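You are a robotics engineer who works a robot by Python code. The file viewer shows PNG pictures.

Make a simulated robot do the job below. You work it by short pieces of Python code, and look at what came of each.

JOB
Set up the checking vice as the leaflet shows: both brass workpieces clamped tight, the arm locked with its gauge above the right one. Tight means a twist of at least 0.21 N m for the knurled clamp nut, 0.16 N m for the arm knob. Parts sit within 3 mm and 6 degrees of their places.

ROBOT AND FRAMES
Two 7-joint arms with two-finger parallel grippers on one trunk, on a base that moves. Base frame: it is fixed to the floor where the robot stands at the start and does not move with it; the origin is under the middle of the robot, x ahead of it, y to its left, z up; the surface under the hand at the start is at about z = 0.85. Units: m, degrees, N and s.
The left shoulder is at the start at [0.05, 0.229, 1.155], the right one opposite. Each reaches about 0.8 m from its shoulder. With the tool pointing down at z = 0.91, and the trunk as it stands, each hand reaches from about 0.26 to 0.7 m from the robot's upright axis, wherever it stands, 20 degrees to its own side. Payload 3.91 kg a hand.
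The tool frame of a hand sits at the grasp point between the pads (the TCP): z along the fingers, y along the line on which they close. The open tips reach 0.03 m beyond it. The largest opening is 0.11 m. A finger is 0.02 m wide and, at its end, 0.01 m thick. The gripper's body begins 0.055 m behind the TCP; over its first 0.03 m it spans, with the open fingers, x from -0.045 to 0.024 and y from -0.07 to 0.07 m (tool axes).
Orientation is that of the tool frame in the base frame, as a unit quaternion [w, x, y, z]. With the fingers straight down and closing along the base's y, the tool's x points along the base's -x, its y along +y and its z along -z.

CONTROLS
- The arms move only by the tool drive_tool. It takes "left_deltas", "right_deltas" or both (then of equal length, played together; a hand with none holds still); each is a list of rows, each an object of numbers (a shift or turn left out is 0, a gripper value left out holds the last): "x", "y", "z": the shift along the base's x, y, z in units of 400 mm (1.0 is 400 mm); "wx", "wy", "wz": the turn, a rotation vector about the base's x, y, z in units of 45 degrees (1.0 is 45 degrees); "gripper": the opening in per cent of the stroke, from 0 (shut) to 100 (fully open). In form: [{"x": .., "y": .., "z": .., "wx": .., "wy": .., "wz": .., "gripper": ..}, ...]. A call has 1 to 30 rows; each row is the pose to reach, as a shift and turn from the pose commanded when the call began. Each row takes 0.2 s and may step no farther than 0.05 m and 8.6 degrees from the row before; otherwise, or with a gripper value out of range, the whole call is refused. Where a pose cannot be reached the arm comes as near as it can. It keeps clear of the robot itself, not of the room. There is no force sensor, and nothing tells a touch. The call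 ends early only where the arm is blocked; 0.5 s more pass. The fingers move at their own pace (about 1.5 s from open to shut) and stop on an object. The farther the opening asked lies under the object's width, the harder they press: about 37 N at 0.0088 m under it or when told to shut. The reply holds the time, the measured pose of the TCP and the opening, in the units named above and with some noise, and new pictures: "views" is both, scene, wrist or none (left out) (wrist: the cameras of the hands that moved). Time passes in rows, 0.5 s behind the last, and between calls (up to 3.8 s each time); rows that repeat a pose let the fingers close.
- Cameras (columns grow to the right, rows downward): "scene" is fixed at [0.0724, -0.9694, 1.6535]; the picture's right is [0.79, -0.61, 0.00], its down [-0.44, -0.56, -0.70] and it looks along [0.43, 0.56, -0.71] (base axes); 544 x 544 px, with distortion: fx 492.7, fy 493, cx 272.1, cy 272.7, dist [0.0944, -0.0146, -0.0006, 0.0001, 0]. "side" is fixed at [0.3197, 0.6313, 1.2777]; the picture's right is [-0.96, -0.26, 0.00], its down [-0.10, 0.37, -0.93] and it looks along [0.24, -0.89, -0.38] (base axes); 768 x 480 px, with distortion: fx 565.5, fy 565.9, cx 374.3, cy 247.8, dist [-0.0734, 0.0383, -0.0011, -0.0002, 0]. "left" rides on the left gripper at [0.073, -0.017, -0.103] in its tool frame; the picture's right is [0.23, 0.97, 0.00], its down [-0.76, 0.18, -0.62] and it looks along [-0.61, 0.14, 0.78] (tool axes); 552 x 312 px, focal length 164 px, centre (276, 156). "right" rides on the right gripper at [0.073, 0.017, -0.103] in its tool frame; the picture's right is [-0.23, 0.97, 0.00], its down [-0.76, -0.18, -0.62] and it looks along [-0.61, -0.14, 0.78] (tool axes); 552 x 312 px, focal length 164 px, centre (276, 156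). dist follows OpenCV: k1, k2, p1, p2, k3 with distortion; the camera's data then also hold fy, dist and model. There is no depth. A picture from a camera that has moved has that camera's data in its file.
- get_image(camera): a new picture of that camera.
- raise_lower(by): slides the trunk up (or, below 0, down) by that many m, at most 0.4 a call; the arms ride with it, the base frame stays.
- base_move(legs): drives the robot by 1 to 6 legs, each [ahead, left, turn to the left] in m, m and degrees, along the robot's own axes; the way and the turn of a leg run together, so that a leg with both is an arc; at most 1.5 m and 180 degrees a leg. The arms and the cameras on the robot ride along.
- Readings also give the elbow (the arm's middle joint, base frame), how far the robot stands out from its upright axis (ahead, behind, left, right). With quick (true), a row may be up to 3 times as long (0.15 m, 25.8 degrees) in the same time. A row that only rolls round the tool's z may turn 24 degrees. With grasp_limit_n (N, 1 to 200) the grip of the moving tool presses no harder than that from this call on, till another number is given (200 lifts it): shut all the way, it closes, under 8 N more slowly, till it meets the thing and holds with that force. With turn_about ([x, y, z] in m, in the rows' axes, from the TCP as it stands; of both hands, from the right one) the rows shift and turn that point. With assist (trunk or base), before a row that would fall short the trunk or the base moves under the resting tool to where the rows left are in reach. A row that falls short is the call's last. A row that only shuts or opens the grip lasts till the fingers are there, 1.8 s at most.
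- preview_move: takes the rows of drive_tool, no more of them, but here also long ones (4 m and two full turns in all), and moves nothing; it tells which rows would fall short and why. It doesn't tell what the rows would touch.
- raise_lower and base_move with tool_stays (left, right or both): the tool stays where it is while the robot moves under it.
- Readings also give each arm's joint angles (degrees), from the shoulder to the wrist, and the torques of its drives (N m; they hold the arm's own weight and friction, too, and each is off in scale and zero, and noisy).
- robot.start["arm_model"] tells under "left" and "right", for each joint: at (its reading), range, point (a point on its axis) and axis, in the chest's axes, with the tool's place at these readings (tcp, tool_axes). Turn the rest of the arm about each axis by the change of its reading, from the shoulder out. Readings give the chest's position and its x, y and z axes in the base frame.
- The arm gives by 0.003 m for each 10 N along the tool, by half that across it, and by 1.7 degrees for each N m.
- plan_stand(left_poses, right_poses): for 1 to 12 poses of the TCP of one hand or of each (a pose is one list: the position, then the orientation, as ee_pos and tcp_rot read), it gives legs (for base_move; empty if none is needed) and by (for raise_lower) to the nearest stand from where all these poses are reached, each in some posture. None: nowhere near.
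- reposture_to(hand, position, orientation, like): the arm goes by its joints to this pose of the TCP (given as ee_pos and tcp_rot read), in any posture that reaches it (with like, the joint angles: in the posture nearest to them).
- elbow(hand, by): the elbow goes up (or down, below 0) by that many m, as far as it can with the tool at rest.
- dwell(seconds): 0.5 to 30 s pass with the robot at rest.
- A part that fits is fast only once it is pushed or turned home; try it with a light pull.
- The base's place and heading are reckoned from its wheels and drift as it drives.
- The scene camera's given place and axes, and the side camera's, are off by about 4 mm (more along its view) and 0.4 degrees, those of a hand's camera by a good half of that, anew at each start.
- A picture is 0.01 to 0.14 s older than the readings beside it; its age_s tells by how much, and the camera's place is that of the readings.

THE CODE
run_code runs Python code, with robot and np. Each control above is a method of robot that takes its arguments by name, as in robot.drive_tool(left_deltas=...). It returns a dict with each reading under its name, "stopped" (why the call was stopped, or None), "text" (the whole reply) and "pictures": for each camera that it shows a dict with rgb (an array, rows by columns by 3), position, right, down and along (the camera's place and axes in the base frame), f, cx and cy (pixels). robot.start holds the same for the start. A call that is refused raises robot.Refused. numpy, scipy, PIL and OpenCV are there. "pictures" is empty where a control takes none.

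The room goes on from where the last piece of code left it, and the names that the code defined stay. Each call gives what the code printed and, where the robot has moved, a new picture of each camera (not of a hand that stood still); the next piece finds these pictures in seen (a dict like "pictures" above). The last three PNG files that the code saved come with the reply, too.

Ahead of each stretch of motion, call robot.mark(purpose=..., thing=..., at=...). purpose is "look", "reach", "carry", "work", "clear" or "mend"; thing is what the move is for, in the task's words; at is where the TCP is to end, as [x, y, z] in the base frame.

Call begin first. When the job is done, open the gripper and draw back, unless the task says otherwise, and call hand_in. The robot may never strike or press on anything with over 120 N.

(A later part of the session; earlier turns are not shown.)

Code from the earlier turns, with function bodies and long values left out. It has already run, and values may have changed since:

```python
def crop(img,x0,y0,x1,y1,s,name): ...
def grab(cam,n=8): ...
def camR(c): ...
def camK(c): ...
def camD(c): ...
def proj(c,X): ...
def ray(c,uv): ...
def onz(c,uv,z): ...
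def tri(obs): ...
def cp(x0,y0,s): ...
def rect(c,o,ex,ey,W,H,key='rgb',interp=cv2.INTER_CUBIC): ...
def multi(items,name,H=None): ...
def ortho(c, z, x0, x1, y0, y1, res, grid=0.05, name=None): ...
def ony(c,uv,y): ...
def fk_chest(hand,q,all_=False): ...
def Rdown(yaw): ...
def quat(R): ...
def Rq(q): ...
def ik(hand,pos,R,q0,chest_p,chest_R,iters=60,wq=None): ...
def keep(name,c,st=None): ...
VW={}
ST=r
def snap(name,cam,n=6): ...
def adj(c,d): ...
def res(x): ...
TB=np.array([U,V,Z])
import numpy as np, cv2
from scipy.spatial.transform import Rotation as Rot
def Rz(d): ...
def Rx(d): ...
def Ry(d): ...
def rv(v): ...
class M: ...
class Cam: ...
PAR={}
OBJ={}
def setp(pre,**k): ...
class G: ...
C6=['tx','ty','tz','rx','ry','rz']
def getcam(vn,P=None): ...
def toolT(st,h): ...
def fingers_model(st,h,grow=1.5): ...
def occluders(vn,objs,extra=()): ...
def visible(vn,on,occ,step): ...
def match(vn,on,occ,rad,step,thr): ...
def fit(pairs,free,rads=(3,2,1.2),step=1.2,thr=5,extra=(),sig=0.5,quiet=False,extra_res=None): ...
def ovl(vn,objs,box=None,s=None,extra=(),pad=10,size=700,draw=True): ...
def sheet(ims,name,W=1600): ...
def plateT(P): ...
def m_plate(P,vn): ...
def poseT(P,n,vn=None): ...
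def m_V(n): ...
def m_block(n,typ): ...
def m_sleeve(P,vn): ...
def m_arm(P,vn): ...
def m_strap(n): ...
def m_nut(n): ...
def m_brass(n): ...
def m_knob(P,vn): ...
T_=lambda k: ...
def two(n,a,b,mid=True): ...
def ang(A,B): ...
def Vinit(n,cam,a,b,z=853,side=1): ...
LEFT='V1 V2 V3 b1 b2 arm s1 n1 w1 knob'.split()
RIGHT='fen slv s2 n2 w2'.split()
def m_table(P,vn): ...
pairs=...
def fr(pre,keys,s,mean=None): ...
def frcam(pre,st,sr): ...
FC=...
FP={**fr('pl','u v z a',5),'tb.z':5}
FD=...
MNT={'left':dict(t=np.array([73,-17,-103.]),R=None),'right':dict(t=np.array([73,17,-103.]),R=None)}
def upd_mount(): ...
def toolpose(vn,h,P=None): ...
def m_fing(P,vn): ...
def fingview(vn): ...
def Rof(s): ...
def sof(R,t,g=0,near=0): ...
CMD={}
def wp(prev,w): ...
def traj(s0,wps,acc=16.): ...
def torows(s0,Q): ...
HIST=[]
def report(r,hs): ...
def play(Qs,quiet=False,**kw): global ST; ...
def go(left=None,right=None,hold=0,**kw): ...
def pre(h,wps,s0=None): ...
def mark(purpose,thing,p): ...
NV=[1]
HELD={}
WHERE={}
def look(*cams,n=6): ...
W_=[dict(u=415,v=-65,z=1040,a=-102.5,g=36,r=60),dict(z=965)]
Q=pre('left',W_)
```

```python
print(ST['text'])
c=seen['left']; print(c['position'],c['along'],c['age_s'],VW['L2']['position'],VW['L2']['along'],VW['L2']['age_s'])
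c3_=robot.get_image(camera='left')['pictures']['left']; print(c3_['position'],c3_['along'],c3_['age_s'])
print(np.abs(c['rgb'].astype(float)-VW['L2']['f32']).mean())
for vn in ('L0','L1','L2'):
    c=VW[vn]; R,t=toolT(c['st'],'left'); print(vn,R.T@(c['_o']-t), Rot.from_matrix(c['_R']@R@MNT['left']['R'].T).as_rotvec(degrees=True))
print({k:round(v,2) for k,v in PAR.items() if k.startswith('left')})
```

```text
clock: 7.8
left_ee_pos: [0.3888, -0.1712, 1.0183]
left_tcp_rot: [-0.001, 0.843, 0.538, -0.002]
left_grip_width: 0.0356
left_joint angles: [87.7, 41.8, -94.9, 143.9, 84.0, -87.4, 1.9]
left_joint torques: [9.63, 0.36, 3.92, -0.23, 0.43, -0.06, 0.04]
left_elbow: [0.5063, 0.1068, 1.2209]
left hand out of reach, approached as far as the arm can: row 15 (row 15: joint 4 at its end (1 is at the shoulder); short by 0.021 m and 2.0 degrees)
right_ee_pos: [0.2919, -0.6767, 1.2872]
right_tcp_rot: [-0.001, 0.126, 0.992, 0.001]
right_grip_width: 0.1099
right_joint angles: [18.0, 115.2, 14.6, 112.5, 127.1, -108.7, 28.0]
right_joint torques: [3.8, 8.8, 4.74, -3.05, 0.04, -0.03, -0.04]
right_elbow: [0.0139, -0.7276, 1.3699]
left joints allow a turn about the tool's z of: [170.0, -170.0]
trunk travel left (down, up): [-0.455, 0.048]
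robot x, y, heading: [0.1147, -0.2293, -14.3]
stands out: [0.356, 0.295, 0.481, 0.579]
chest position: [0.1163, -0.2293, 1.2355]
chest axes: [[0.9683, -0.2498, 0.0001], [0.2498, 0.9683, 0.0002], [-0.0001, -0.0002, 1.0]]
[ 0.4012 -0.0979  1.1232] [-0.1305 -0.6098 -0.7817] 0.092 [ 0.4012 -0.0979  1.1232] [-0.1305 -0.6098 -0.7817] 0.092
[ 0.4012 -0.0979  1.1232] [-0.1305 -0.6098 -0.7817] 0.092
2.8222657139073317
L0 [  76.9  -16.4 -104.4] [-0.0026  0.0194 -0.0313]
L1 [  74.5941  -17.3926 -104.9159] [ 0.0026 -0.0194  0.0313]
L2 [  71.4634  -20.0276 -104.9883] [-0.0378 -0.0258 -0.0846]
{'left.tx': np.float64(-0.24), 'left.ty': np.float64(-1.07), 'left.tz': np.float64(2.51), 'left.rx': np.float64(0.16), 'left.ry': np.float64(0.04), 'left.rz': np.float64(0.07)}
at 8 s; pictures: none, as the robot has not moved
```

```python
for h,sg in (('left',-1),('right',1)): MNT[h]['t']=np.array([73,17*sg,-104.5])
PAR['L2.ty']=6.; PAR['L2.tx']=-1.5
fit({'L2':['plate','V1','V2']},frcam('L2',10,.3),rads=(5,3,2,1.2))
pairs['L2']=['plate','V1','V2']
fit(pairs,{**FC,**frcam('L1',2,.1),**frcam('R1',2,.1),**frcam('L2',2,.1),**frcam('left',5,.35),**frcam('right',5,.35),**FP,**FD,'left.df':(1,0.),'right.df':(1,0.)},rads=(1.5,1.2),step=1.5,quiet=True)
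def show(*pres):
    for p in pres: print(p+':',' '.join('%s=%.2f'%(k.split('.')[1],v) for k,v in PAR.items() if k.split('.')[0]==p))
show('left','right','L0','L1','L2','R0','R1','pl','tb','V','V1','V2')
def truemount(h):
    d=np.array([PAR.get(h+'.'+k,0.) for k in C6]); return MNT[h]['t']+MNT[h]['R'].T@d[:3]
print(truemount('left'),truemount('right'))
sheet([ovl('L2',['plate','V1','V2'],box=(240,0,460,200),s=6)],'a.png')
```

```text
L2/plate n705 e0.19 L2/V1 n251 e0.34 L2/V2 n190 e0.38
L2: tx=-2.32(0.30) ty=4.43(0.43) tz=3.51(0.30) rx=0.30(0.09) ry=-0.04(0.06) rz=-0.21(0.05) 
left: tx=-0.60 ty=1.07 tz=3.72 rx=0.30 ry=0.04 rz=-0.01 df=-0.09
right: tx=1.30 ty=-1.13 tz=-2.75 rx=0.23 ry=-0.08 rz=-0.19 df=0.02
L0: tx=0.49 ty=0.14 tz=-1.53 rx=-0.07 ry=-0.05 rz=0.08
L1: tx=0.48 ty=-2.19 tz=-0.40 rx=-0.05 ry=0.00 rz=0.05
L2: ty=2.30 tx=-0.79 tz=1.68 rx=0.10 ry=0.01 rz=-0.07
R0: tx=0.32 ty=-0.04 tz=0.39 rx=0.05 ry=-0.03 rz=0.10
R1: tx=0.07 ty=-0.16 tz=-0.61 rx=0.01 ry=0.00 rz=-0.04
pl: u=525.46 v=-199.67 z=879.27 a=-0.22 cx=24.52 lx=179.06 ly=278.62 h=22.00 hx=29.89 hr=5.80 px=30.80 py=38.88 pw=16.92 pl=42.46 sy=82.48 sr=4.64 sh=82.00 qy=112.37 qr=4.54 qh=64.00 kx=87.46 ky=-38.94 kw=36.62 kh=24.05 kq=15.95
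tb: z=856.60 u=366.00 v=-174.50 lx=650.00 ly=1018.00 a=0.00
V: L=41.00 T=15.62 H=42.95 b=17.47 hb=28.55 c=33.48
V1: u=415.82 v=-64.40 a=-102.43
V2: u=454.99 v=2.85 a=131.00
[  69.7887  -16.8674 -102.2609] [  75.2425   18.8567 -105.9432]
at 8 s; pictures: a.png
```

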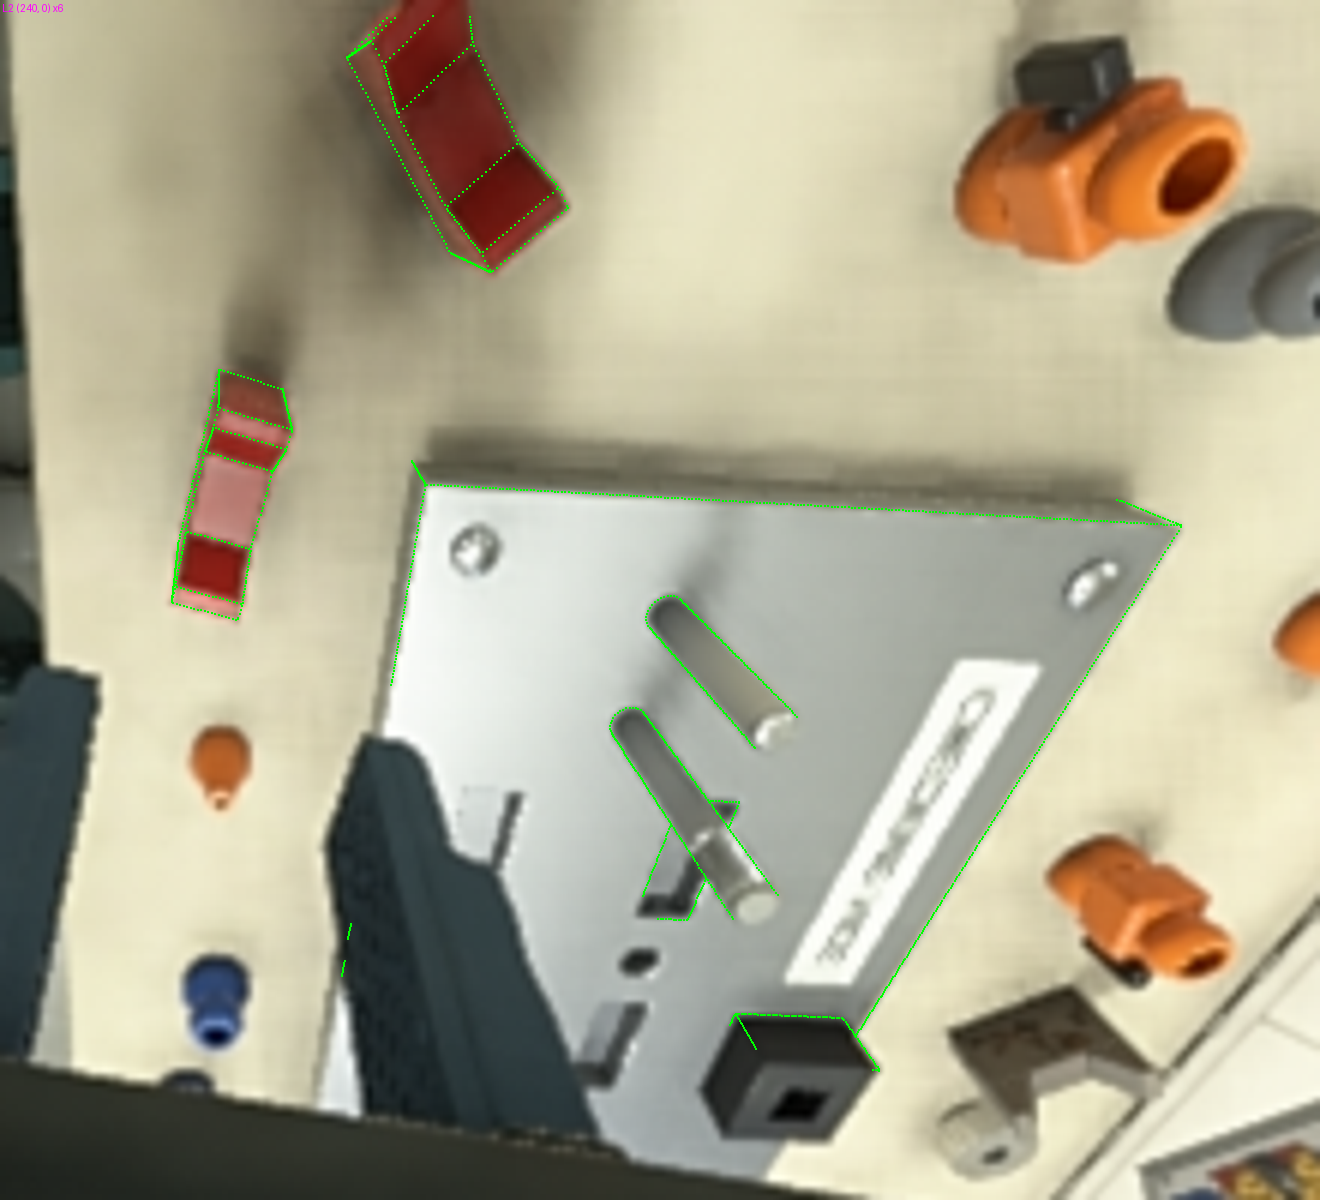

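```python
def fkT(st,h):
    cR=np.array(st['chest axes']).T; p,Rt=fk_chest(h,st[h+'_joint angles']); return TB@cR@Rt, TB@(cR@p+st['chest position'])*1000
for vn in ('L0','L1','L2','R0','R1'):
    c=VW[vn]; h=c['cam']; cam=getcam(vn); R,t=toolT(c['st'],h); Rf,tf=fkT(c['st'],h)
    print(vn,'fit-in-ee',R.T@(cam.o-t),'fit-in-fk',Rf.T@(cam.o-tf),'given-nominal (table axes)',c['_o']-(t+R@np.array([73,17*(1 if h=='right' else -1),-103])),'ee-fk',t-tf)
# fingers
VW['L0']['nofing']=VW['L2']['nofing']=VW['L1']['nofing']=VW['R1']['nofing']=VW['R0']['nofing']=True
def m_fing(P,vn):
    h=VW[vn]['cam']; p=G(P,'FG'); q=G(P,'FG'+h); m=M(); w=VW[vn]['st'][h+'_grip_width']*500+p.dw
    for sg in (1,-1):
        X=lambda s:q.x+s*p.w/2; y0=q.y+sg*w; z=q.z+30
        m.seg((X(-1),y0,z-2),(X(-1)-p.sl*30,y0,z-32)); m.seg((X(1),y0,z),(X(-1),y0,z)); m.seg((X(1),y0,z),(X(1),y0+sg*4,z))
    return m.at(*toolpose(vn,h,P))
OBJ['fing']=m_fing; setp('FG',w=20,dw=1.5,sl=0.0); setp('FGleft',x=1,y=0,z=-2); setp('FGright',x=1,z=-4)
fit({v:['fing'] for v in ('L0','L2','L1','R0','R1')},{**fr('FGleft','x y z',5),**fr('FGright','x y z',5),**fr('FG','w dw',2),'FG.sl':.1},rads=(3,2,1.2),step=0.7)
sheet(fingview('L2')+fingview('R1'),'a.png')
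for v in ('L0','L2','L1','R0','R1'): VW[v]['nofing']=False
```

```text
L0 fit-in-ee [  74.6219  -15.982  -103.4468] fit-in-fk [  73.8241  -18.0126 -103.186 ] given-nominal (table axes) [-3.9267 -0.3887  1.4   ] ee-fk [ 1.2856 -1.8268 -0.276 ]
L1 fit-in-ee [  73.4021  -17.2461 -101.6229] fit-in-fk [  73.0772  -15.7341 -100.6857] given-nominal (table axes) [-1.5941 -0.3942  1.9155] ee-fk [ 0.341   1.5996 -0.9153]
L2 fit-in-ee [  65.3061  -20.0175 -102.8676] fit-in-fk [  66.3561  -19.6296 -101.8392] given-nominal (table axes) [-3.2487 -0.9555  2.0034] ee-fk [ 0.5062  1.0531 -1.0981]
R0 fit-in-ee [  73.962    17.8219 -105.1204] fit-in-fk [  74.9652   17.1095 -106.3209] given-nominal (table axes) [ 1.2919 -1.0105  1.    ] ee-fk [-0.7763 -0.9238  1.2138]
R1 fit-in-ee [  76.1791   20.184  -106.3181] fit-in-fk [  74.9615   20.4798 -104.2058] given-nominal (table axes) [-0.4455  1.1456  1.5077] ee-fk [ 0.8292  0.3801 -2.41  ]
L0/fing n134 e0.21 L2/fing n132 e0.41 L1/fing n129 e0.14 R0/fing n134 e0.08 R1/fing n134 e0.08
FGleft: x=1.32(0.19) y=-1.14(0.05) z=-4.43(0.31) 
FGright: x=5.11(0.18) y=0.90(0.06) z=-4.78(0.30) 
FG: w=19.17(0.20) dw=0.76(0.11) sl=0.00(0.01)
at 8 s; pictures: a.png
```

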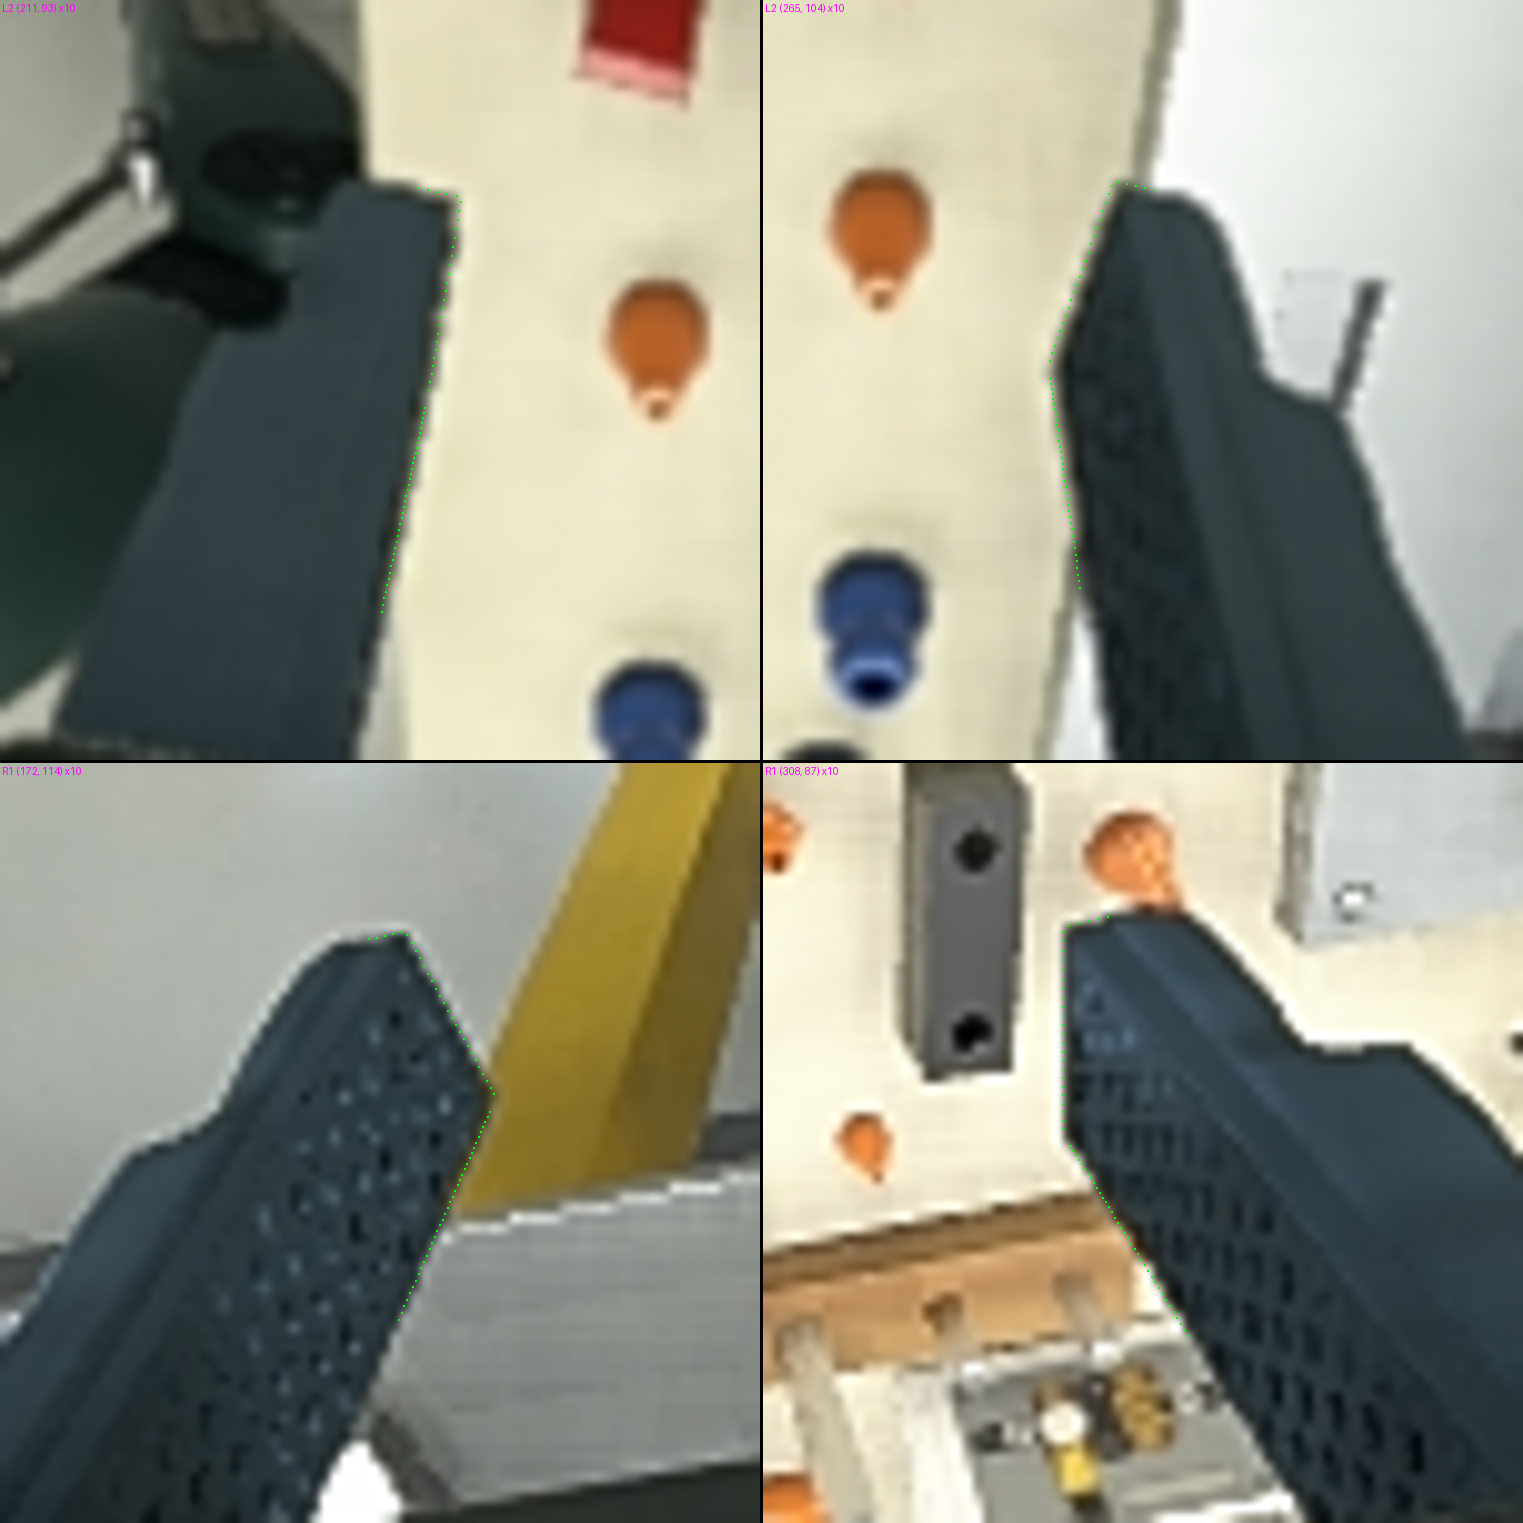

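```python
oldcam={vn:getcam(vn) for vn in VW}
BIAS={'left':np.array([-2.9,-0.6,1.8]),'right':np.array([0.4,0.,1.3])}
NOM={'left':np.array([73,-17,-103.]),'right':np.array([73,17,-103.])}
def base_tool(vn):
    c=VW[vn]
    if '_Rt' not in c:
        h=c['cam']; o=TB@np.asarray(c['position'])*1000; Rc=camR(c)@TB.T; R=Rc.T@MNT[h]['R']
        c['_tc']=o-R@NOM[h]; c['_te']=toolT(c['st'],h)[1]; c['_Rt']=R; c['_tt']=0.5*(c['_tc']-BIAS[h]+c['_te'])
    return c['_Rt'],c['_tt']
def toolpose(vn,h,P=None):
    P=PAR if P is None else P
    if VW[vn]['cam']!=h: vn=VW[vn]['pair'][h]
    R,t=base_tool(vn); d=np.array([P.get(vn+'.'+k,0.) for k in C6])
    return rv(np.radians(d[3:]))@R,t+d[:3]
_fixedcam=getcam
def getcam(vn,P=None):
    P=PAR if P is None else P; c=VW[vn]; h=c['cam']
    if h in('scene','side'): return _fixedcam(vn,P)
    R,t=toolpose(vn,h,P); p=G(P,h)
    return Cam(t+R@np.array([p.mx,p.my,p.mz]),rv(np.radians([p.rx,p.ry,p.rz]))@MNT[h]['R']@R.T,164+p.df,164+p.df,276,156,None)
setp('left',mx=68.5,my=-15.7,mz=-97.8); setp('right',mx=70.1,my=18,mz=-101.2); setp('FGleft',x=0,y=0,z=0); setp('FGright',x=0,y=0,z=0)
# shift the world so that it agrees, and start each view where it was
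sh=np.array([5.3,0.5,-4.5])
for n in LEFT+RIGHT+['pl','tb']:
    PAR[n+'.u']+=sh[0]; PAR[n+'.v']+=sh[1]
PAR['pl.z']+=sh[2]; PAR['tb.z']+=sh[2]
for cam,vn in (('scene','S0'),('side','D0')):
    d=VW[vn]['_R']@sh
    for k,x in zip(C6,d): PAR[cam+'.'+k]+=x
for vn in ('L0','L1','L2','R0','R1'):
    for k in C6: PAR[vn+'.'+k]=0.
    c=getcam(vn); w=Rot.from_matrix(oldcam[vn].R.T@c.R).as_rotvec(degrees=True); setp(vn,rx=w[0],ry=w[1],rz=w[2])
    d=oldcam[vn].o+sh-getcam(vn).o; setp(vn,tx=d[0],ty=d[1],tz=d[2]); show(vn)
def fingers_model(st,h,grow=1.0):
    m=M(); w=st[h+'_grip_width']*500+0.7
    for sg in (1,-1):
        m.sol.append([(x*(9.7+grow),sg*y,z) for x in (1,-1) for y,z in ((w-0.3,30+grow),(w+10+grow,30+grow),(w-0.3,-60),(w+14+grow,-60))])
        m.sol.append([(x*(9.7+grow),sg*y,z) for x in (1,-1) for y,z in ((w,4),(w+18+grow,2),(w,-60),(w+22+grow,-60))])
    m.sol.append([(x,y,z) for x in (-45,25) for y in (-70,70) for z in (-52,-130)])
    return m
def occluders(vn,objs,extra=()):
    c=VW[vn]; ms=[OBJ[o](PAR,vn) for o in list(objs)+list(extra) if o!='fing']
    if not c.get('nofing'):
        for h in ('left','right'):
            ms.append(fingers_model(c['st'],h).at(*(toolpose(vn,h) if (c['cam']==h or h in c.get('pair',{})) else toolT(c['st'],h))))
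    return ms
_match=match
def match(vn,on,occ,rad,step,thr):
    if on=='fing': return _match(vn,on,occ[:-2] if not VW[vn].get('nofing') else occ,rad,0.7,thr)
    return _match(vn,on,occ,rad,step,thr)
FM={**fr('left','mx my mz',4),**fr('right','mx my mz',4),**fr('left','rx ry rz',.35,0.),**fr('right','rx ry rz',.35,0.),**fr('FG','w dw',1),'left.df':(.7,0.),'right.df':(.7,0.)}
for v in ('L0','L1','L2','R0','R1'):
    if 'fing' not in pairs[v]: pairs[v].append('fing')
FC={**frcam('scene',10,.6),**frcam('side',10,.6),**frcam('L0',3,.2),**frcam('R0',3,.2),**frcam('L1',1,.07),**frcam('R1',1,.07),**frcam('L2',1,.07)}
fit(pairs,{**FC,**FM,**FP,**FD},rads=(1.5,1.2),step=1.5,quiet=True)
show('left','right','FG','L0','L1','L2','R0','R1','pl','tb','V','V1','V2')
```

```text
L0: tx=-0.20 ty=-1.39 tz=1.25 rx=-0.05 ry=0.06 rz=0.10
L1: tx=-0.34 ty=-1.17 tz=-0.80 rx=-0.05 ry=0.04 rz=0.04
L2: ty=-1.80 tx=0.69 tz=0.59 rx=-0.10 ry=-0.04 rz=-0.06
R0: tx=1.16 ty=-0.05 tz=-0.43 rx=-0.04 ry=-0.05 rz=0.09
R1: tx=-0.25 ty=2.06 tz=0.60 rx=0.02 ry=-0.01 rz=-0.03
left: tx=-0.60 ty=1.07 tz=3.72 rx=0.37 ry=-0.02 rz=0.02 df=-0.04 mx=68.60 my=-15.92 mz=-97.80
right: tx=1.30 ty=-1.13 tz=-2.75 rx=0.26 ry=-0.16 rz=-0.21 df=0.14 mx=70.32 my=17.78 mz=-101.27
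FG: w=19.14 t=10.00 c=2.00 sl=0.00 dw=0.77
L0: tx=-0.91 ty=-0.44 tz=1.41 rx=-0.09 ry=0.09 rz=0.10
L1: tx=-0.65 ty=-0.90 tz=-0.43 rx=-0.07 ry=0.03 rz=0.03
L2: ty=-0.92 tx=0.57 tz=0.22 rx=-0.07 ry=-0.01 rz=-0.05
R0: tx=0.60 ty=-0.20 tz=-0.41 rx=-0.09 ry=-0.06 rz=0.12
R1: tx=-0.27 ty=1.19 tz=0.26 rx=0.01 ry=-0.01 rz=-0.01
pl: u=531.02 v=-198.82 z=873.57 a=-0.18 cx=24.65 lx=179.68 ly=279.38 h=22.00 hx=29.91 hr=5.76 px=30.90 py=38.99 pw=16.91 pl=42.54 sy=82.73 sr=4.65 sh=82.00 qy=112.70 qr=4.55 qh=64.00 kx=87.76 ky=-39.02 kw=36.73 kh=23.97 kq=15.78
tb: z=850.87 u=371.30 v=-174.00 lx=650.00 ly=1018.00 a=0.00
V: L=41.10 T=15.68 H=43.12 b=17.53 hb=28.64 c=33.63
V1: u=420.92 v=-63.28 a=-102.37
V2: u=460.16 v=4.21 a=131.08
at 8 s; pictures: none, as the robot has not moved
```

```python
def m_pock(P,vn):
    p=G(P,'pl'); m=M()
    for sx in (1,-1):
        for sy in (1,-1):
            x,y=sx*p.px,sy*p.py; w,l=p.pw-0.8,p.pl-0.8
            m.rectz(x,y,w,l,-p.pd)
            for s in (1,-1):
                m.box(x+s*(w/2+10),y,20,l+40,-30,0,edges=False); m.box(x,y+s*(l/2+10),w+40,20,-30,0,edges=False)
    return m.at(*plateT(P))
OBJ['pock']=m_pock
for d0 in (10,14):
    PAR['pl.pd']=d0; fit({v:['pock'] for v in ('L0','R1','S0','L2','R0')},{'pl.pd':5},rads=(1.2,1))
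sheet([ovl(v,['pock'],size=780,pad=8) for v in ('L0','R1','S0','L2')],'a.png')
```

```text
L0/pock n142 e0.11 R1/pock n139 e0.12 S0/pock n130 e0.29 L2/pock n58 e0.19 R0/pock n144 e0.10
pl: pd=11.99(0.21) 
L0/pock n142 e0.12 R1/pock n139 e0.12 S0/pock n130 e0.29 L2/pock n58 e0.19 R0/pock n144 e0.10
pl: pd=12.01(0.21)
at 8 s; pictures: a.png
```

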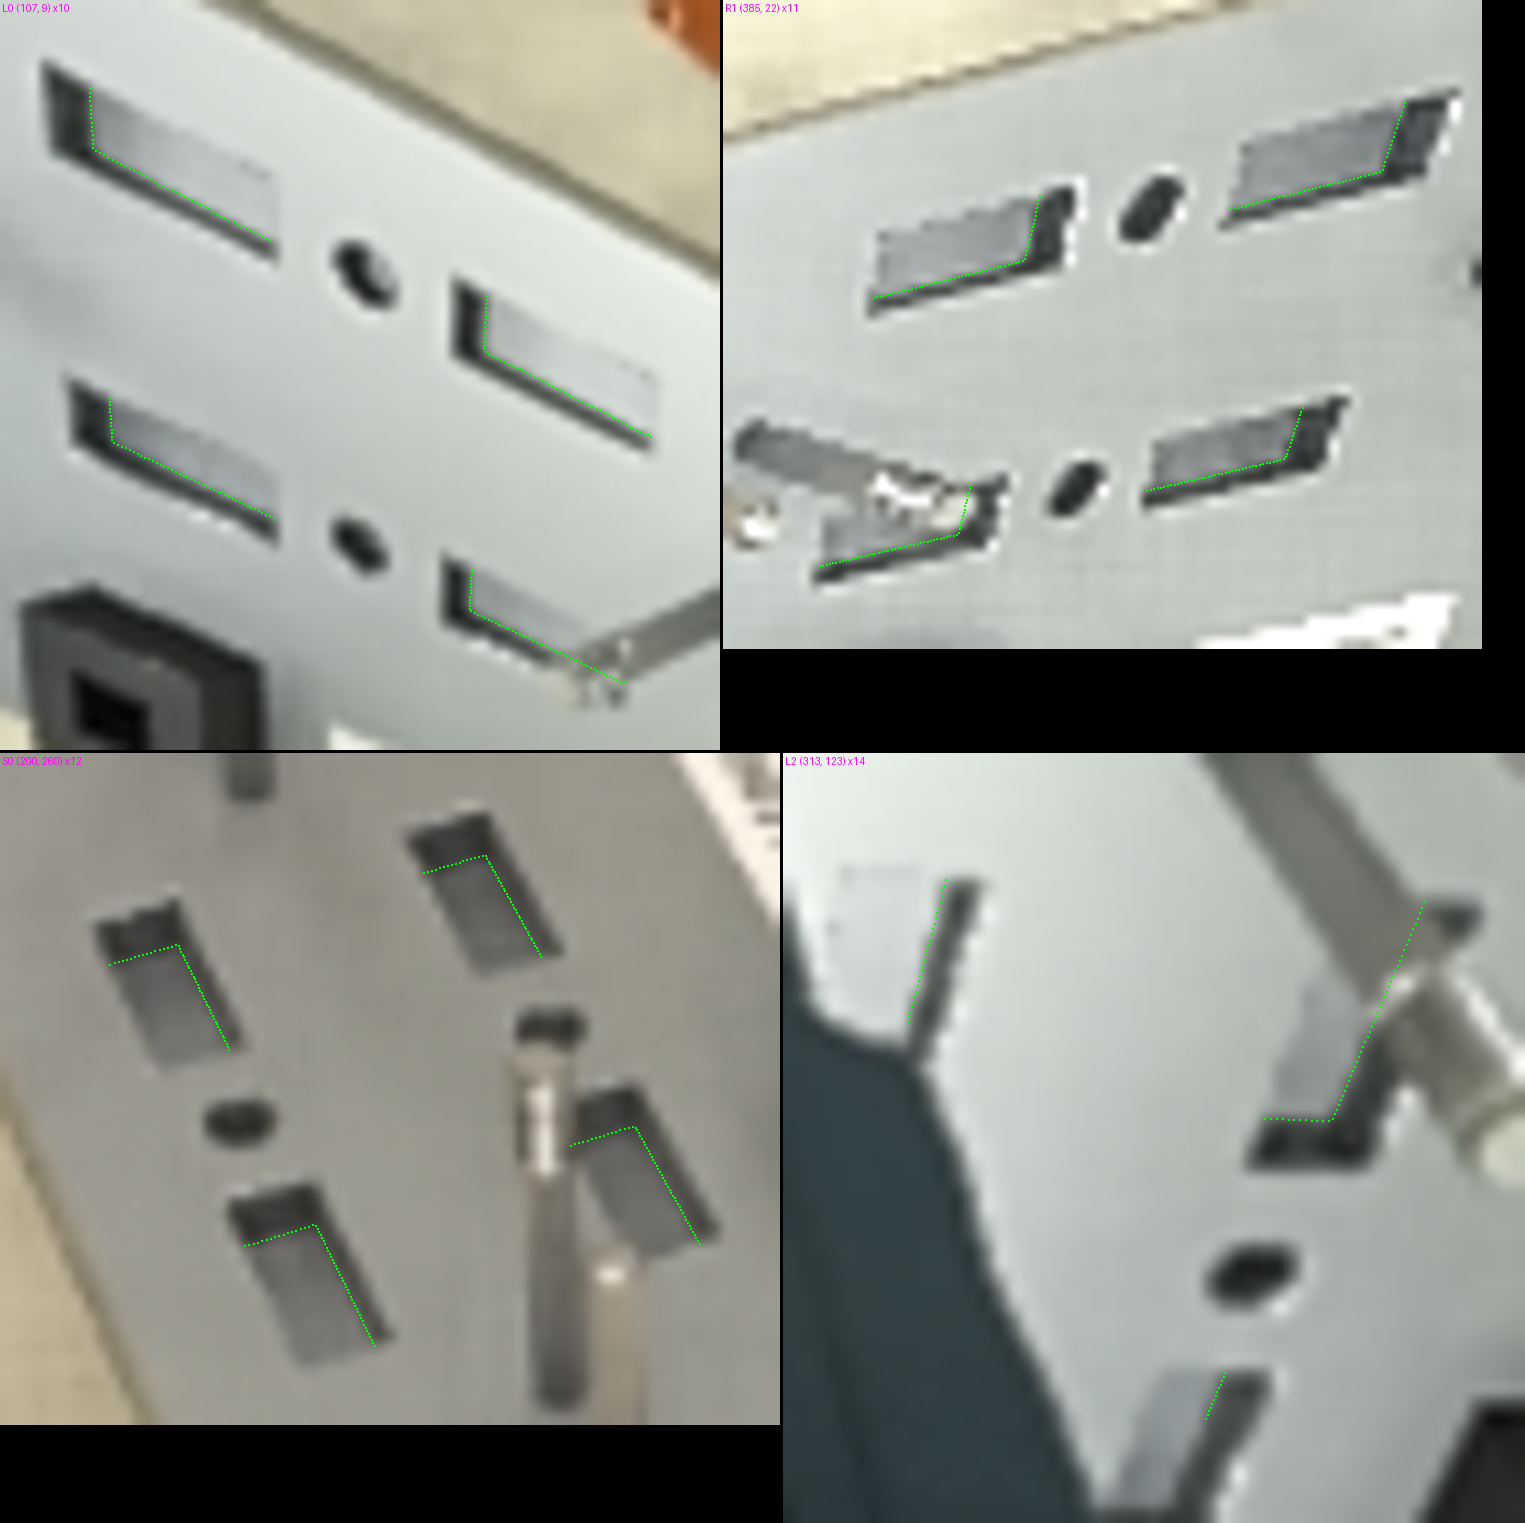

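```python
R,t=toolpose('L2','left'); CMD['left']=sof(R,t,36,-100); print(CMD['left'])
mark('reach','red V-block 1',[421,-63.3,897.5])
go(left=[dict(u=421,v=-63.3,z=940,a=-102.4,ty=0,tx=0)])
look('left')
def loc(vn,objs,free={},rads=(3,2,1.2),prior=1.5,quiet=True,others={},**k):
    """fit the view's pose to known things (and free parameters); returns tool pose minus command"""
    h=VW[vn]['cam']; pr={vn:list(objs),**others}
    fit(pr,{**frcam(vn,prior,.1),**free},rads=rads,quiet=quiet,**k); pairs[vn]=list(objs)
    R,t=toolpose(vn,h); e=sof(R,t,0,VW[vn]['cmd'][h][3])[:6]-VW[vn]['cmd'][h][:6]; print(vn,'tool - cmd',np.round(e,2)); return e
e=loc('L3',['plate','V1'],fr('V1','u v a',0.5),quiet=False)
sheet([ovl('L3',['plate','V1'],box=(220,0,500,170),s=5)],'a.png')
```

```text
[ 419.5882  -70.1924 1018.5999 -100.6085   -0.1434   -0.1342   36.    ]
left cmd [ 421.   -63.3  940.  -102.4    0.     0.    36. ] err [-0.2  0.4  2.4  0.4  0.2 -0.3] grip 35.6 q [80.0, 42.3, -105.6, 140.3, 68.2, -81.8, -1.4] tq [9.78, 0.83, 3.76, 1.2, 0.29, 0.06, -0.05]
t 9.2 chest [ 170. -192. 1230.] stopped None {"left joints allow a turn about the tool's z of": [190.0, -190.0]}
L3 cam-based tool - cmd [ 0.25  0.71  2.11  0.23  0.03 -0.14]
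L3/plate n582 e0.15 L3/V1 n261 e0.36
L3: tx=-0.72(0.11) ty=-1.25(0.18) tz=0.06(0.32) rx=-0.02(0.06) ry=0.13(0.06) rz=0.04(0.05) 
V1: u=420.71(0.14) v=-63.12(0.15) a=-102.30(0.24) 
L3 tool - cmd [-0.47 -0.54  2.17  0.27 -0.02 -0.26]
at 9 s; pictures: scene, left, side, a.png
```

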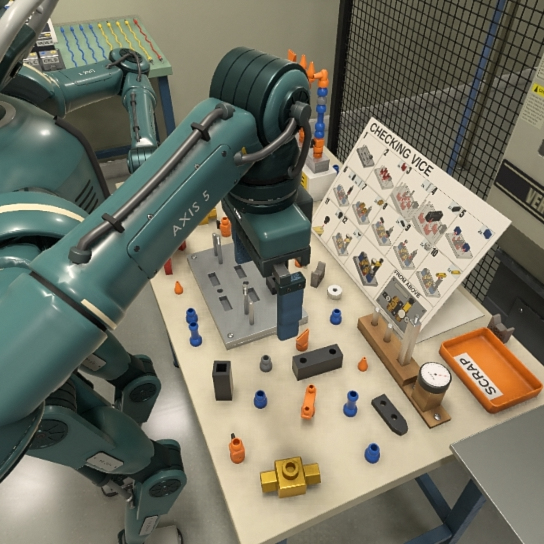

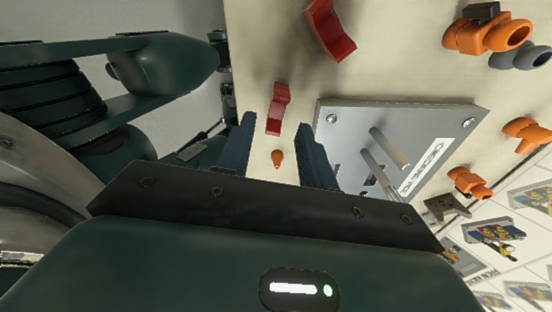

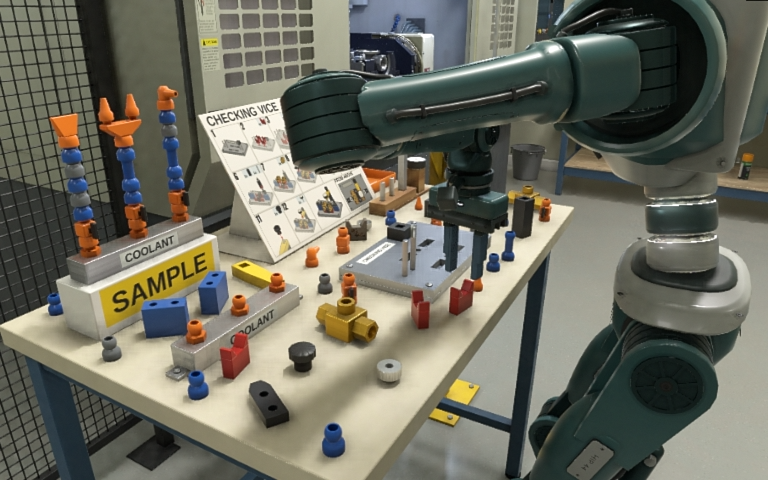

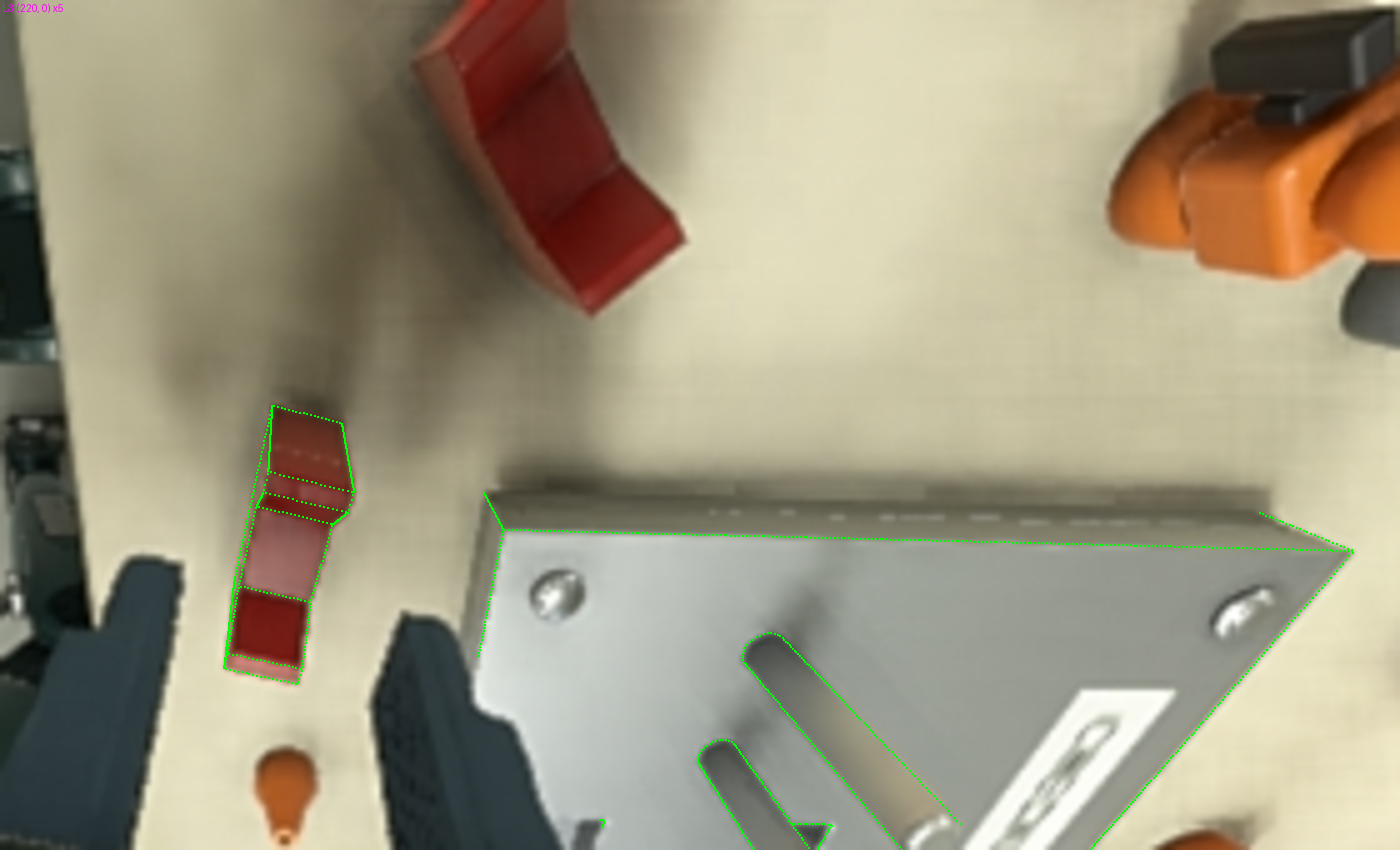

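```python
def rebase(h,e,k=1.0): CMD[h][:6]+=k*np.asarray(e)
rebase('left',e)
def plp(x,y,z=0): R,t=plateT(PAR); return t+R@np.array([x,y,z])
def seq(h,*parts):
    """join paths and pure gripper rows into one list of rows"""
    s=CMD[h].copy(); out=[]
    for p in parts:
        if isinstance(p,dict):
            s=wp(s,p); out.append(np.repeat(s[None],p.get('n',1),0))
        else:
            Q=traj(s,p); out.append(Q); s=Q[-1].copy()
    return np.concatenate(out)
def run(h,*parts,**kw): return play({h:seq(h,*parts)},**kw)
def hold(n,h,vn_or_pose=None):
    """note that part n is now in hand h, from the commanded pose"""
    s=CMD[h] if vn_or_pose is None else vn_or_pose; R=Rof(s); pre_=WHERE.get(n,n); p=G(PAR,pre_); t=np.array([p.u,p.v,PAR['tb.z']+p.z]); d=R.T@(t-s[:3])
    k='h%s_%d'%(n,NV[0]); e_=Rot.from_matrix(R.T@Rz(p.a)@np.diag([-1.,1,-1])).as_matrix()
    setp(k,x=d[0],y=d[1],z=d[2],a=p.a-s[3],ty=s[4],tx=0); HELD[n]=(h,k); return k
tz=PAR['tb.z']
run('left',[dict(u=PAR['V1.u'],v=PAR['V1.v'],z=tz+46.5,a=PAR['V1.a'],ty=0,tx=0,s=25)],dict(g=0))
k=hold('V1','left'); show(k)
P1=plp(PAR['pl.px'],-PAR['pl.py'],46.5+7)
mark('carry','red V-block 1',P1-[0,0,19])
run('left',[dict(z=950,r=25),dict(u=465,v=-190,z=955,a=-94,r=60),dict(u=P1[0],v=P1[1],z=950,a=-90.2,r=20),dict(z=P1[2])])
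vs=look('left','side')
e=loc(vs[0],['plate','pock','V1'],{**fr(k,'x y z',1),**fr(k,'a ty',1),k+'.tx':.3},quiet=False)
sheet([ovl(vs[0],['plate','V1'],box=(190,0,400,180),s=6)],'a.png')
```

```text
left cmd [ 420.7  -63.1  897.4 -102.3    0.     0.     0. ] err [ 1.7  0.1  1.1 -0.4  0.5  0.3] grip 15.4 q [74.4, 41.2, -110.0, 136.0, 59.3, -78.9, -2.4] tq [9.3, 0.51, 3.75, 1.85, 0.36, 0.03, 0.0]
t 11.0 chest [ 170. -192. 1230.] stopped None {"left joints allow a turn about the tool's z of": [190.0, -200.0]}
hV1_3: x=0.00 y=0.00 z=46.50 a=0.00 ty=0.00 tx=0.00
left cmd [ 561.8 -237.9  927.1  -90.2    0.     0.     0. ] err [ 0.7  1.   0.7 -0.1  0.2  0.3] grip 15.4 q [78.0, 7.5, -96.6, 92.3, 77.5, -82.7, -3.8] tq [13.45, -0.77, 5.73, 0.31, 0.24, 0.12, 0.03]
t 13.5 chest [ 169. -191. 1228.] stopped None {"left joints allow a turn about the tool's z of": [170.0, -190.0]}
L4 cam-based tool - cmd [ 0.92  0.78  0.59 -0.18  0.24  0.39]
L4/plate n663 e0.35 L4/V1 n166 e0.26
L4: tx=-0.44(0.09) ty=-0.49(0.09) tz=1.00(0.07) rx=-0.12(0.07) ry=0.32(0.06) rz=-0.04(0.04) 
hV1_3: x=-0.02(0.45) y=-0.41(0.19) z=46.85(0.45) a=-0.26(0.32) ty=-0.60(0.48) tx=0.00(0.25) 
L4 tool - cmd [ 0.47  0.3   1.59 -0.22  0.12  0.06]
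at 13 s; pictures: scene, left, side, a.png
```

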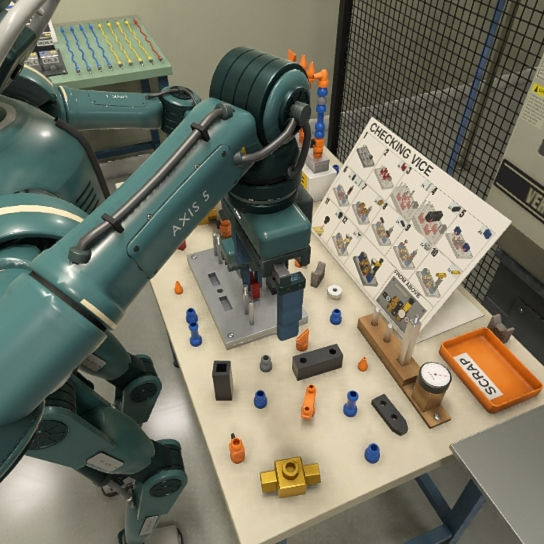

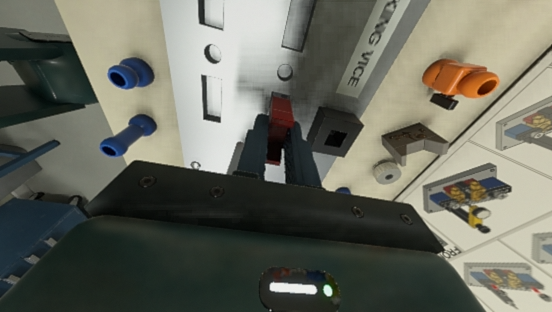

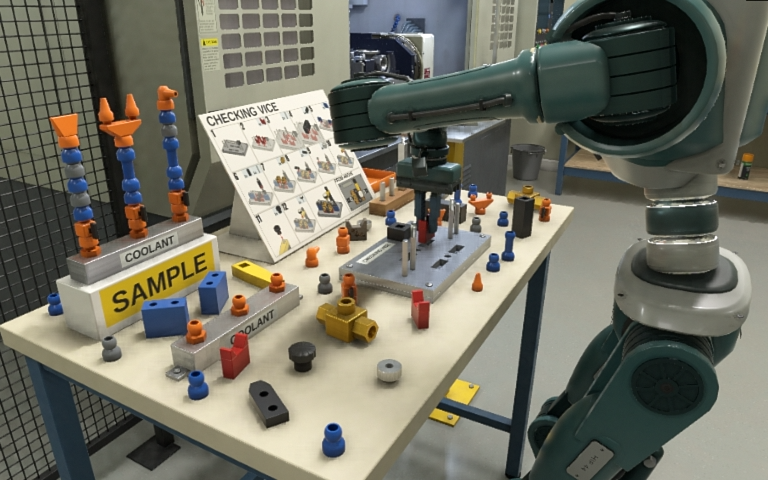

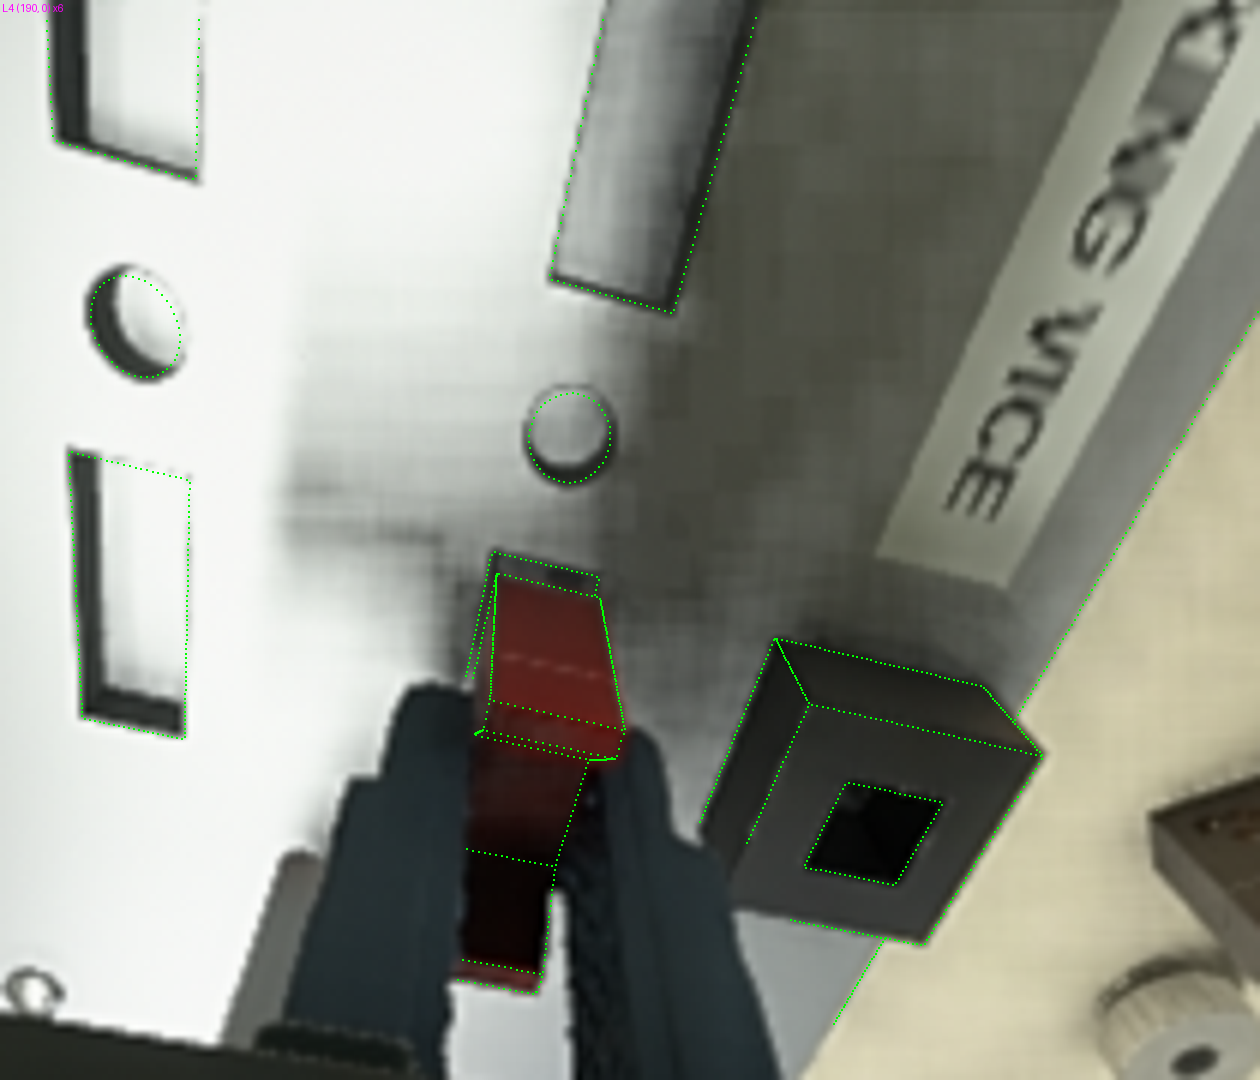

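```python
pairs['L4']=['plate','V1','fing']; pairs['L3']=['plate','V1','fing']; pairs['D4']=['V1']
PLD='cx lx ly hx hr px py pw pl sy sr qy qr kx ky kw kh kq'
for v in ('L3','L4'): FC.update(frcam(v,1,.1))
FH={**fr(k,'x y z',1),**fr(k,'a ty',1),k+'.tx':(.3,0.)}
fit(pairs,{**FC,**FM,**FP,**FD,**FH},rads=(1.5,1.2),step=1.2,quiet=True)
show('left','right','FG','L0','L1','L2','L3','L4','R0','R1','pl','tb','V','V1','V2',k)
def relpose(n,vn,tgt,yaw):
    """error of held part n against target point and yaw"""
    R,t=poseT(PAR,n,vn); e=Rot.from_matrix(R).as_euler('ZYX',degrees=True); da=(e[0]-yaw+90)%180-90
    print(n,'minus target',np.round(t-tgt,2),'yaw',round(da,2),'up axis (deg)',np.round(np.degrees(R[:2,2]),2)); return t-tgt,da
d,da=relpose('V1','L4',plp(PAR['pl.px'],-PAR['pl.py'],0),PAR['pl.a']+90)
sheet([ovl('L4',['plate','V1'],box=(190,0,400,180),s=5),ovl('D4',['V1'],s=14)],'a.png')
```

```text
left: tx=-0.60 ty=1.07 tz=3.72 rx=0.37 ry=-0.01 rz=0.07 df=0.09 mx=68.70 my=-15.97 mz=-97.91
right: tx=1.30 ty=-1.13 tz=-2.75 rx=0.30 ry=-0.16 rz=-0.22 df=0.14 mx=70.45 my=17.81 mz=-101.29
FG: w=19.07 t=10.00 c=2.00 sl=0.00 dw=0.79
L0: tx=-1.18 ty=0.25 tz=1.55 rx=-0.03 ry=0.09 rz=0.09
L1: tx=-0.48 ty=-0.47 tz=-0.18 rx=-0.04 ry=0.02 rz=0.01
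L2: ty=-0.30 tx=0.81 tz=-0.05 rx=-0.04 ry=-0.05 rz=-0.05
L3: tx=-0.41 ty=-0.64 tz=-0.49 rx=-0.01 ry=0.07 rz=0.02
L4: tx=-0.05 ty=-0.24 tz=0.49 rx=-0.02 ry=0.20 rz=0.02
R0: tx=0.47 ty=0.04 tz=-0.58 rx=-0.10 ry=-0.04 rz=0.13
R1: tx=-0.32 ty=1.06 tz=0.24 rx=0.01 ry=-0.01 rz=-0.00
pl: u=531.35 v=-198.42 z=872.72 a=-0.18 cx=24.87 lx=180.01 ly=279.81 h=22.00 hx=30.10 hr=6.30 px=30.92 py=38.81 pw=17.18 pl=42.96 sy=82.93 sr=4.67 sh=82.00 qy=112.84 qr=4.56 qh=64.00 kx=88.03 ky=-38.93 kw=36.99 kh=24.02 kq=16.15 pd=12.01
tb: z=849.96 u=371.30 v=-174.00 lx=650.00 ly=1018.00 a=0.00
V: L=41.24 T=15.72 H=43.12 b=17.46 hb=28.71 c=33.52
V1: u=421.02 v=-62.69 a=-102.26
V2: u=460.40 v=4.94 a=131.12
hV1_3: x=-0.50 y=-0.46 z=47.22 a=-0.34 ty=-0.97 tx=0.03
V1 minus target [ 0.21 -0.34  8.21] yaw -0.52 up axis (deg) [-0.15  0.76]
at 13 s; pictures: a.png
```

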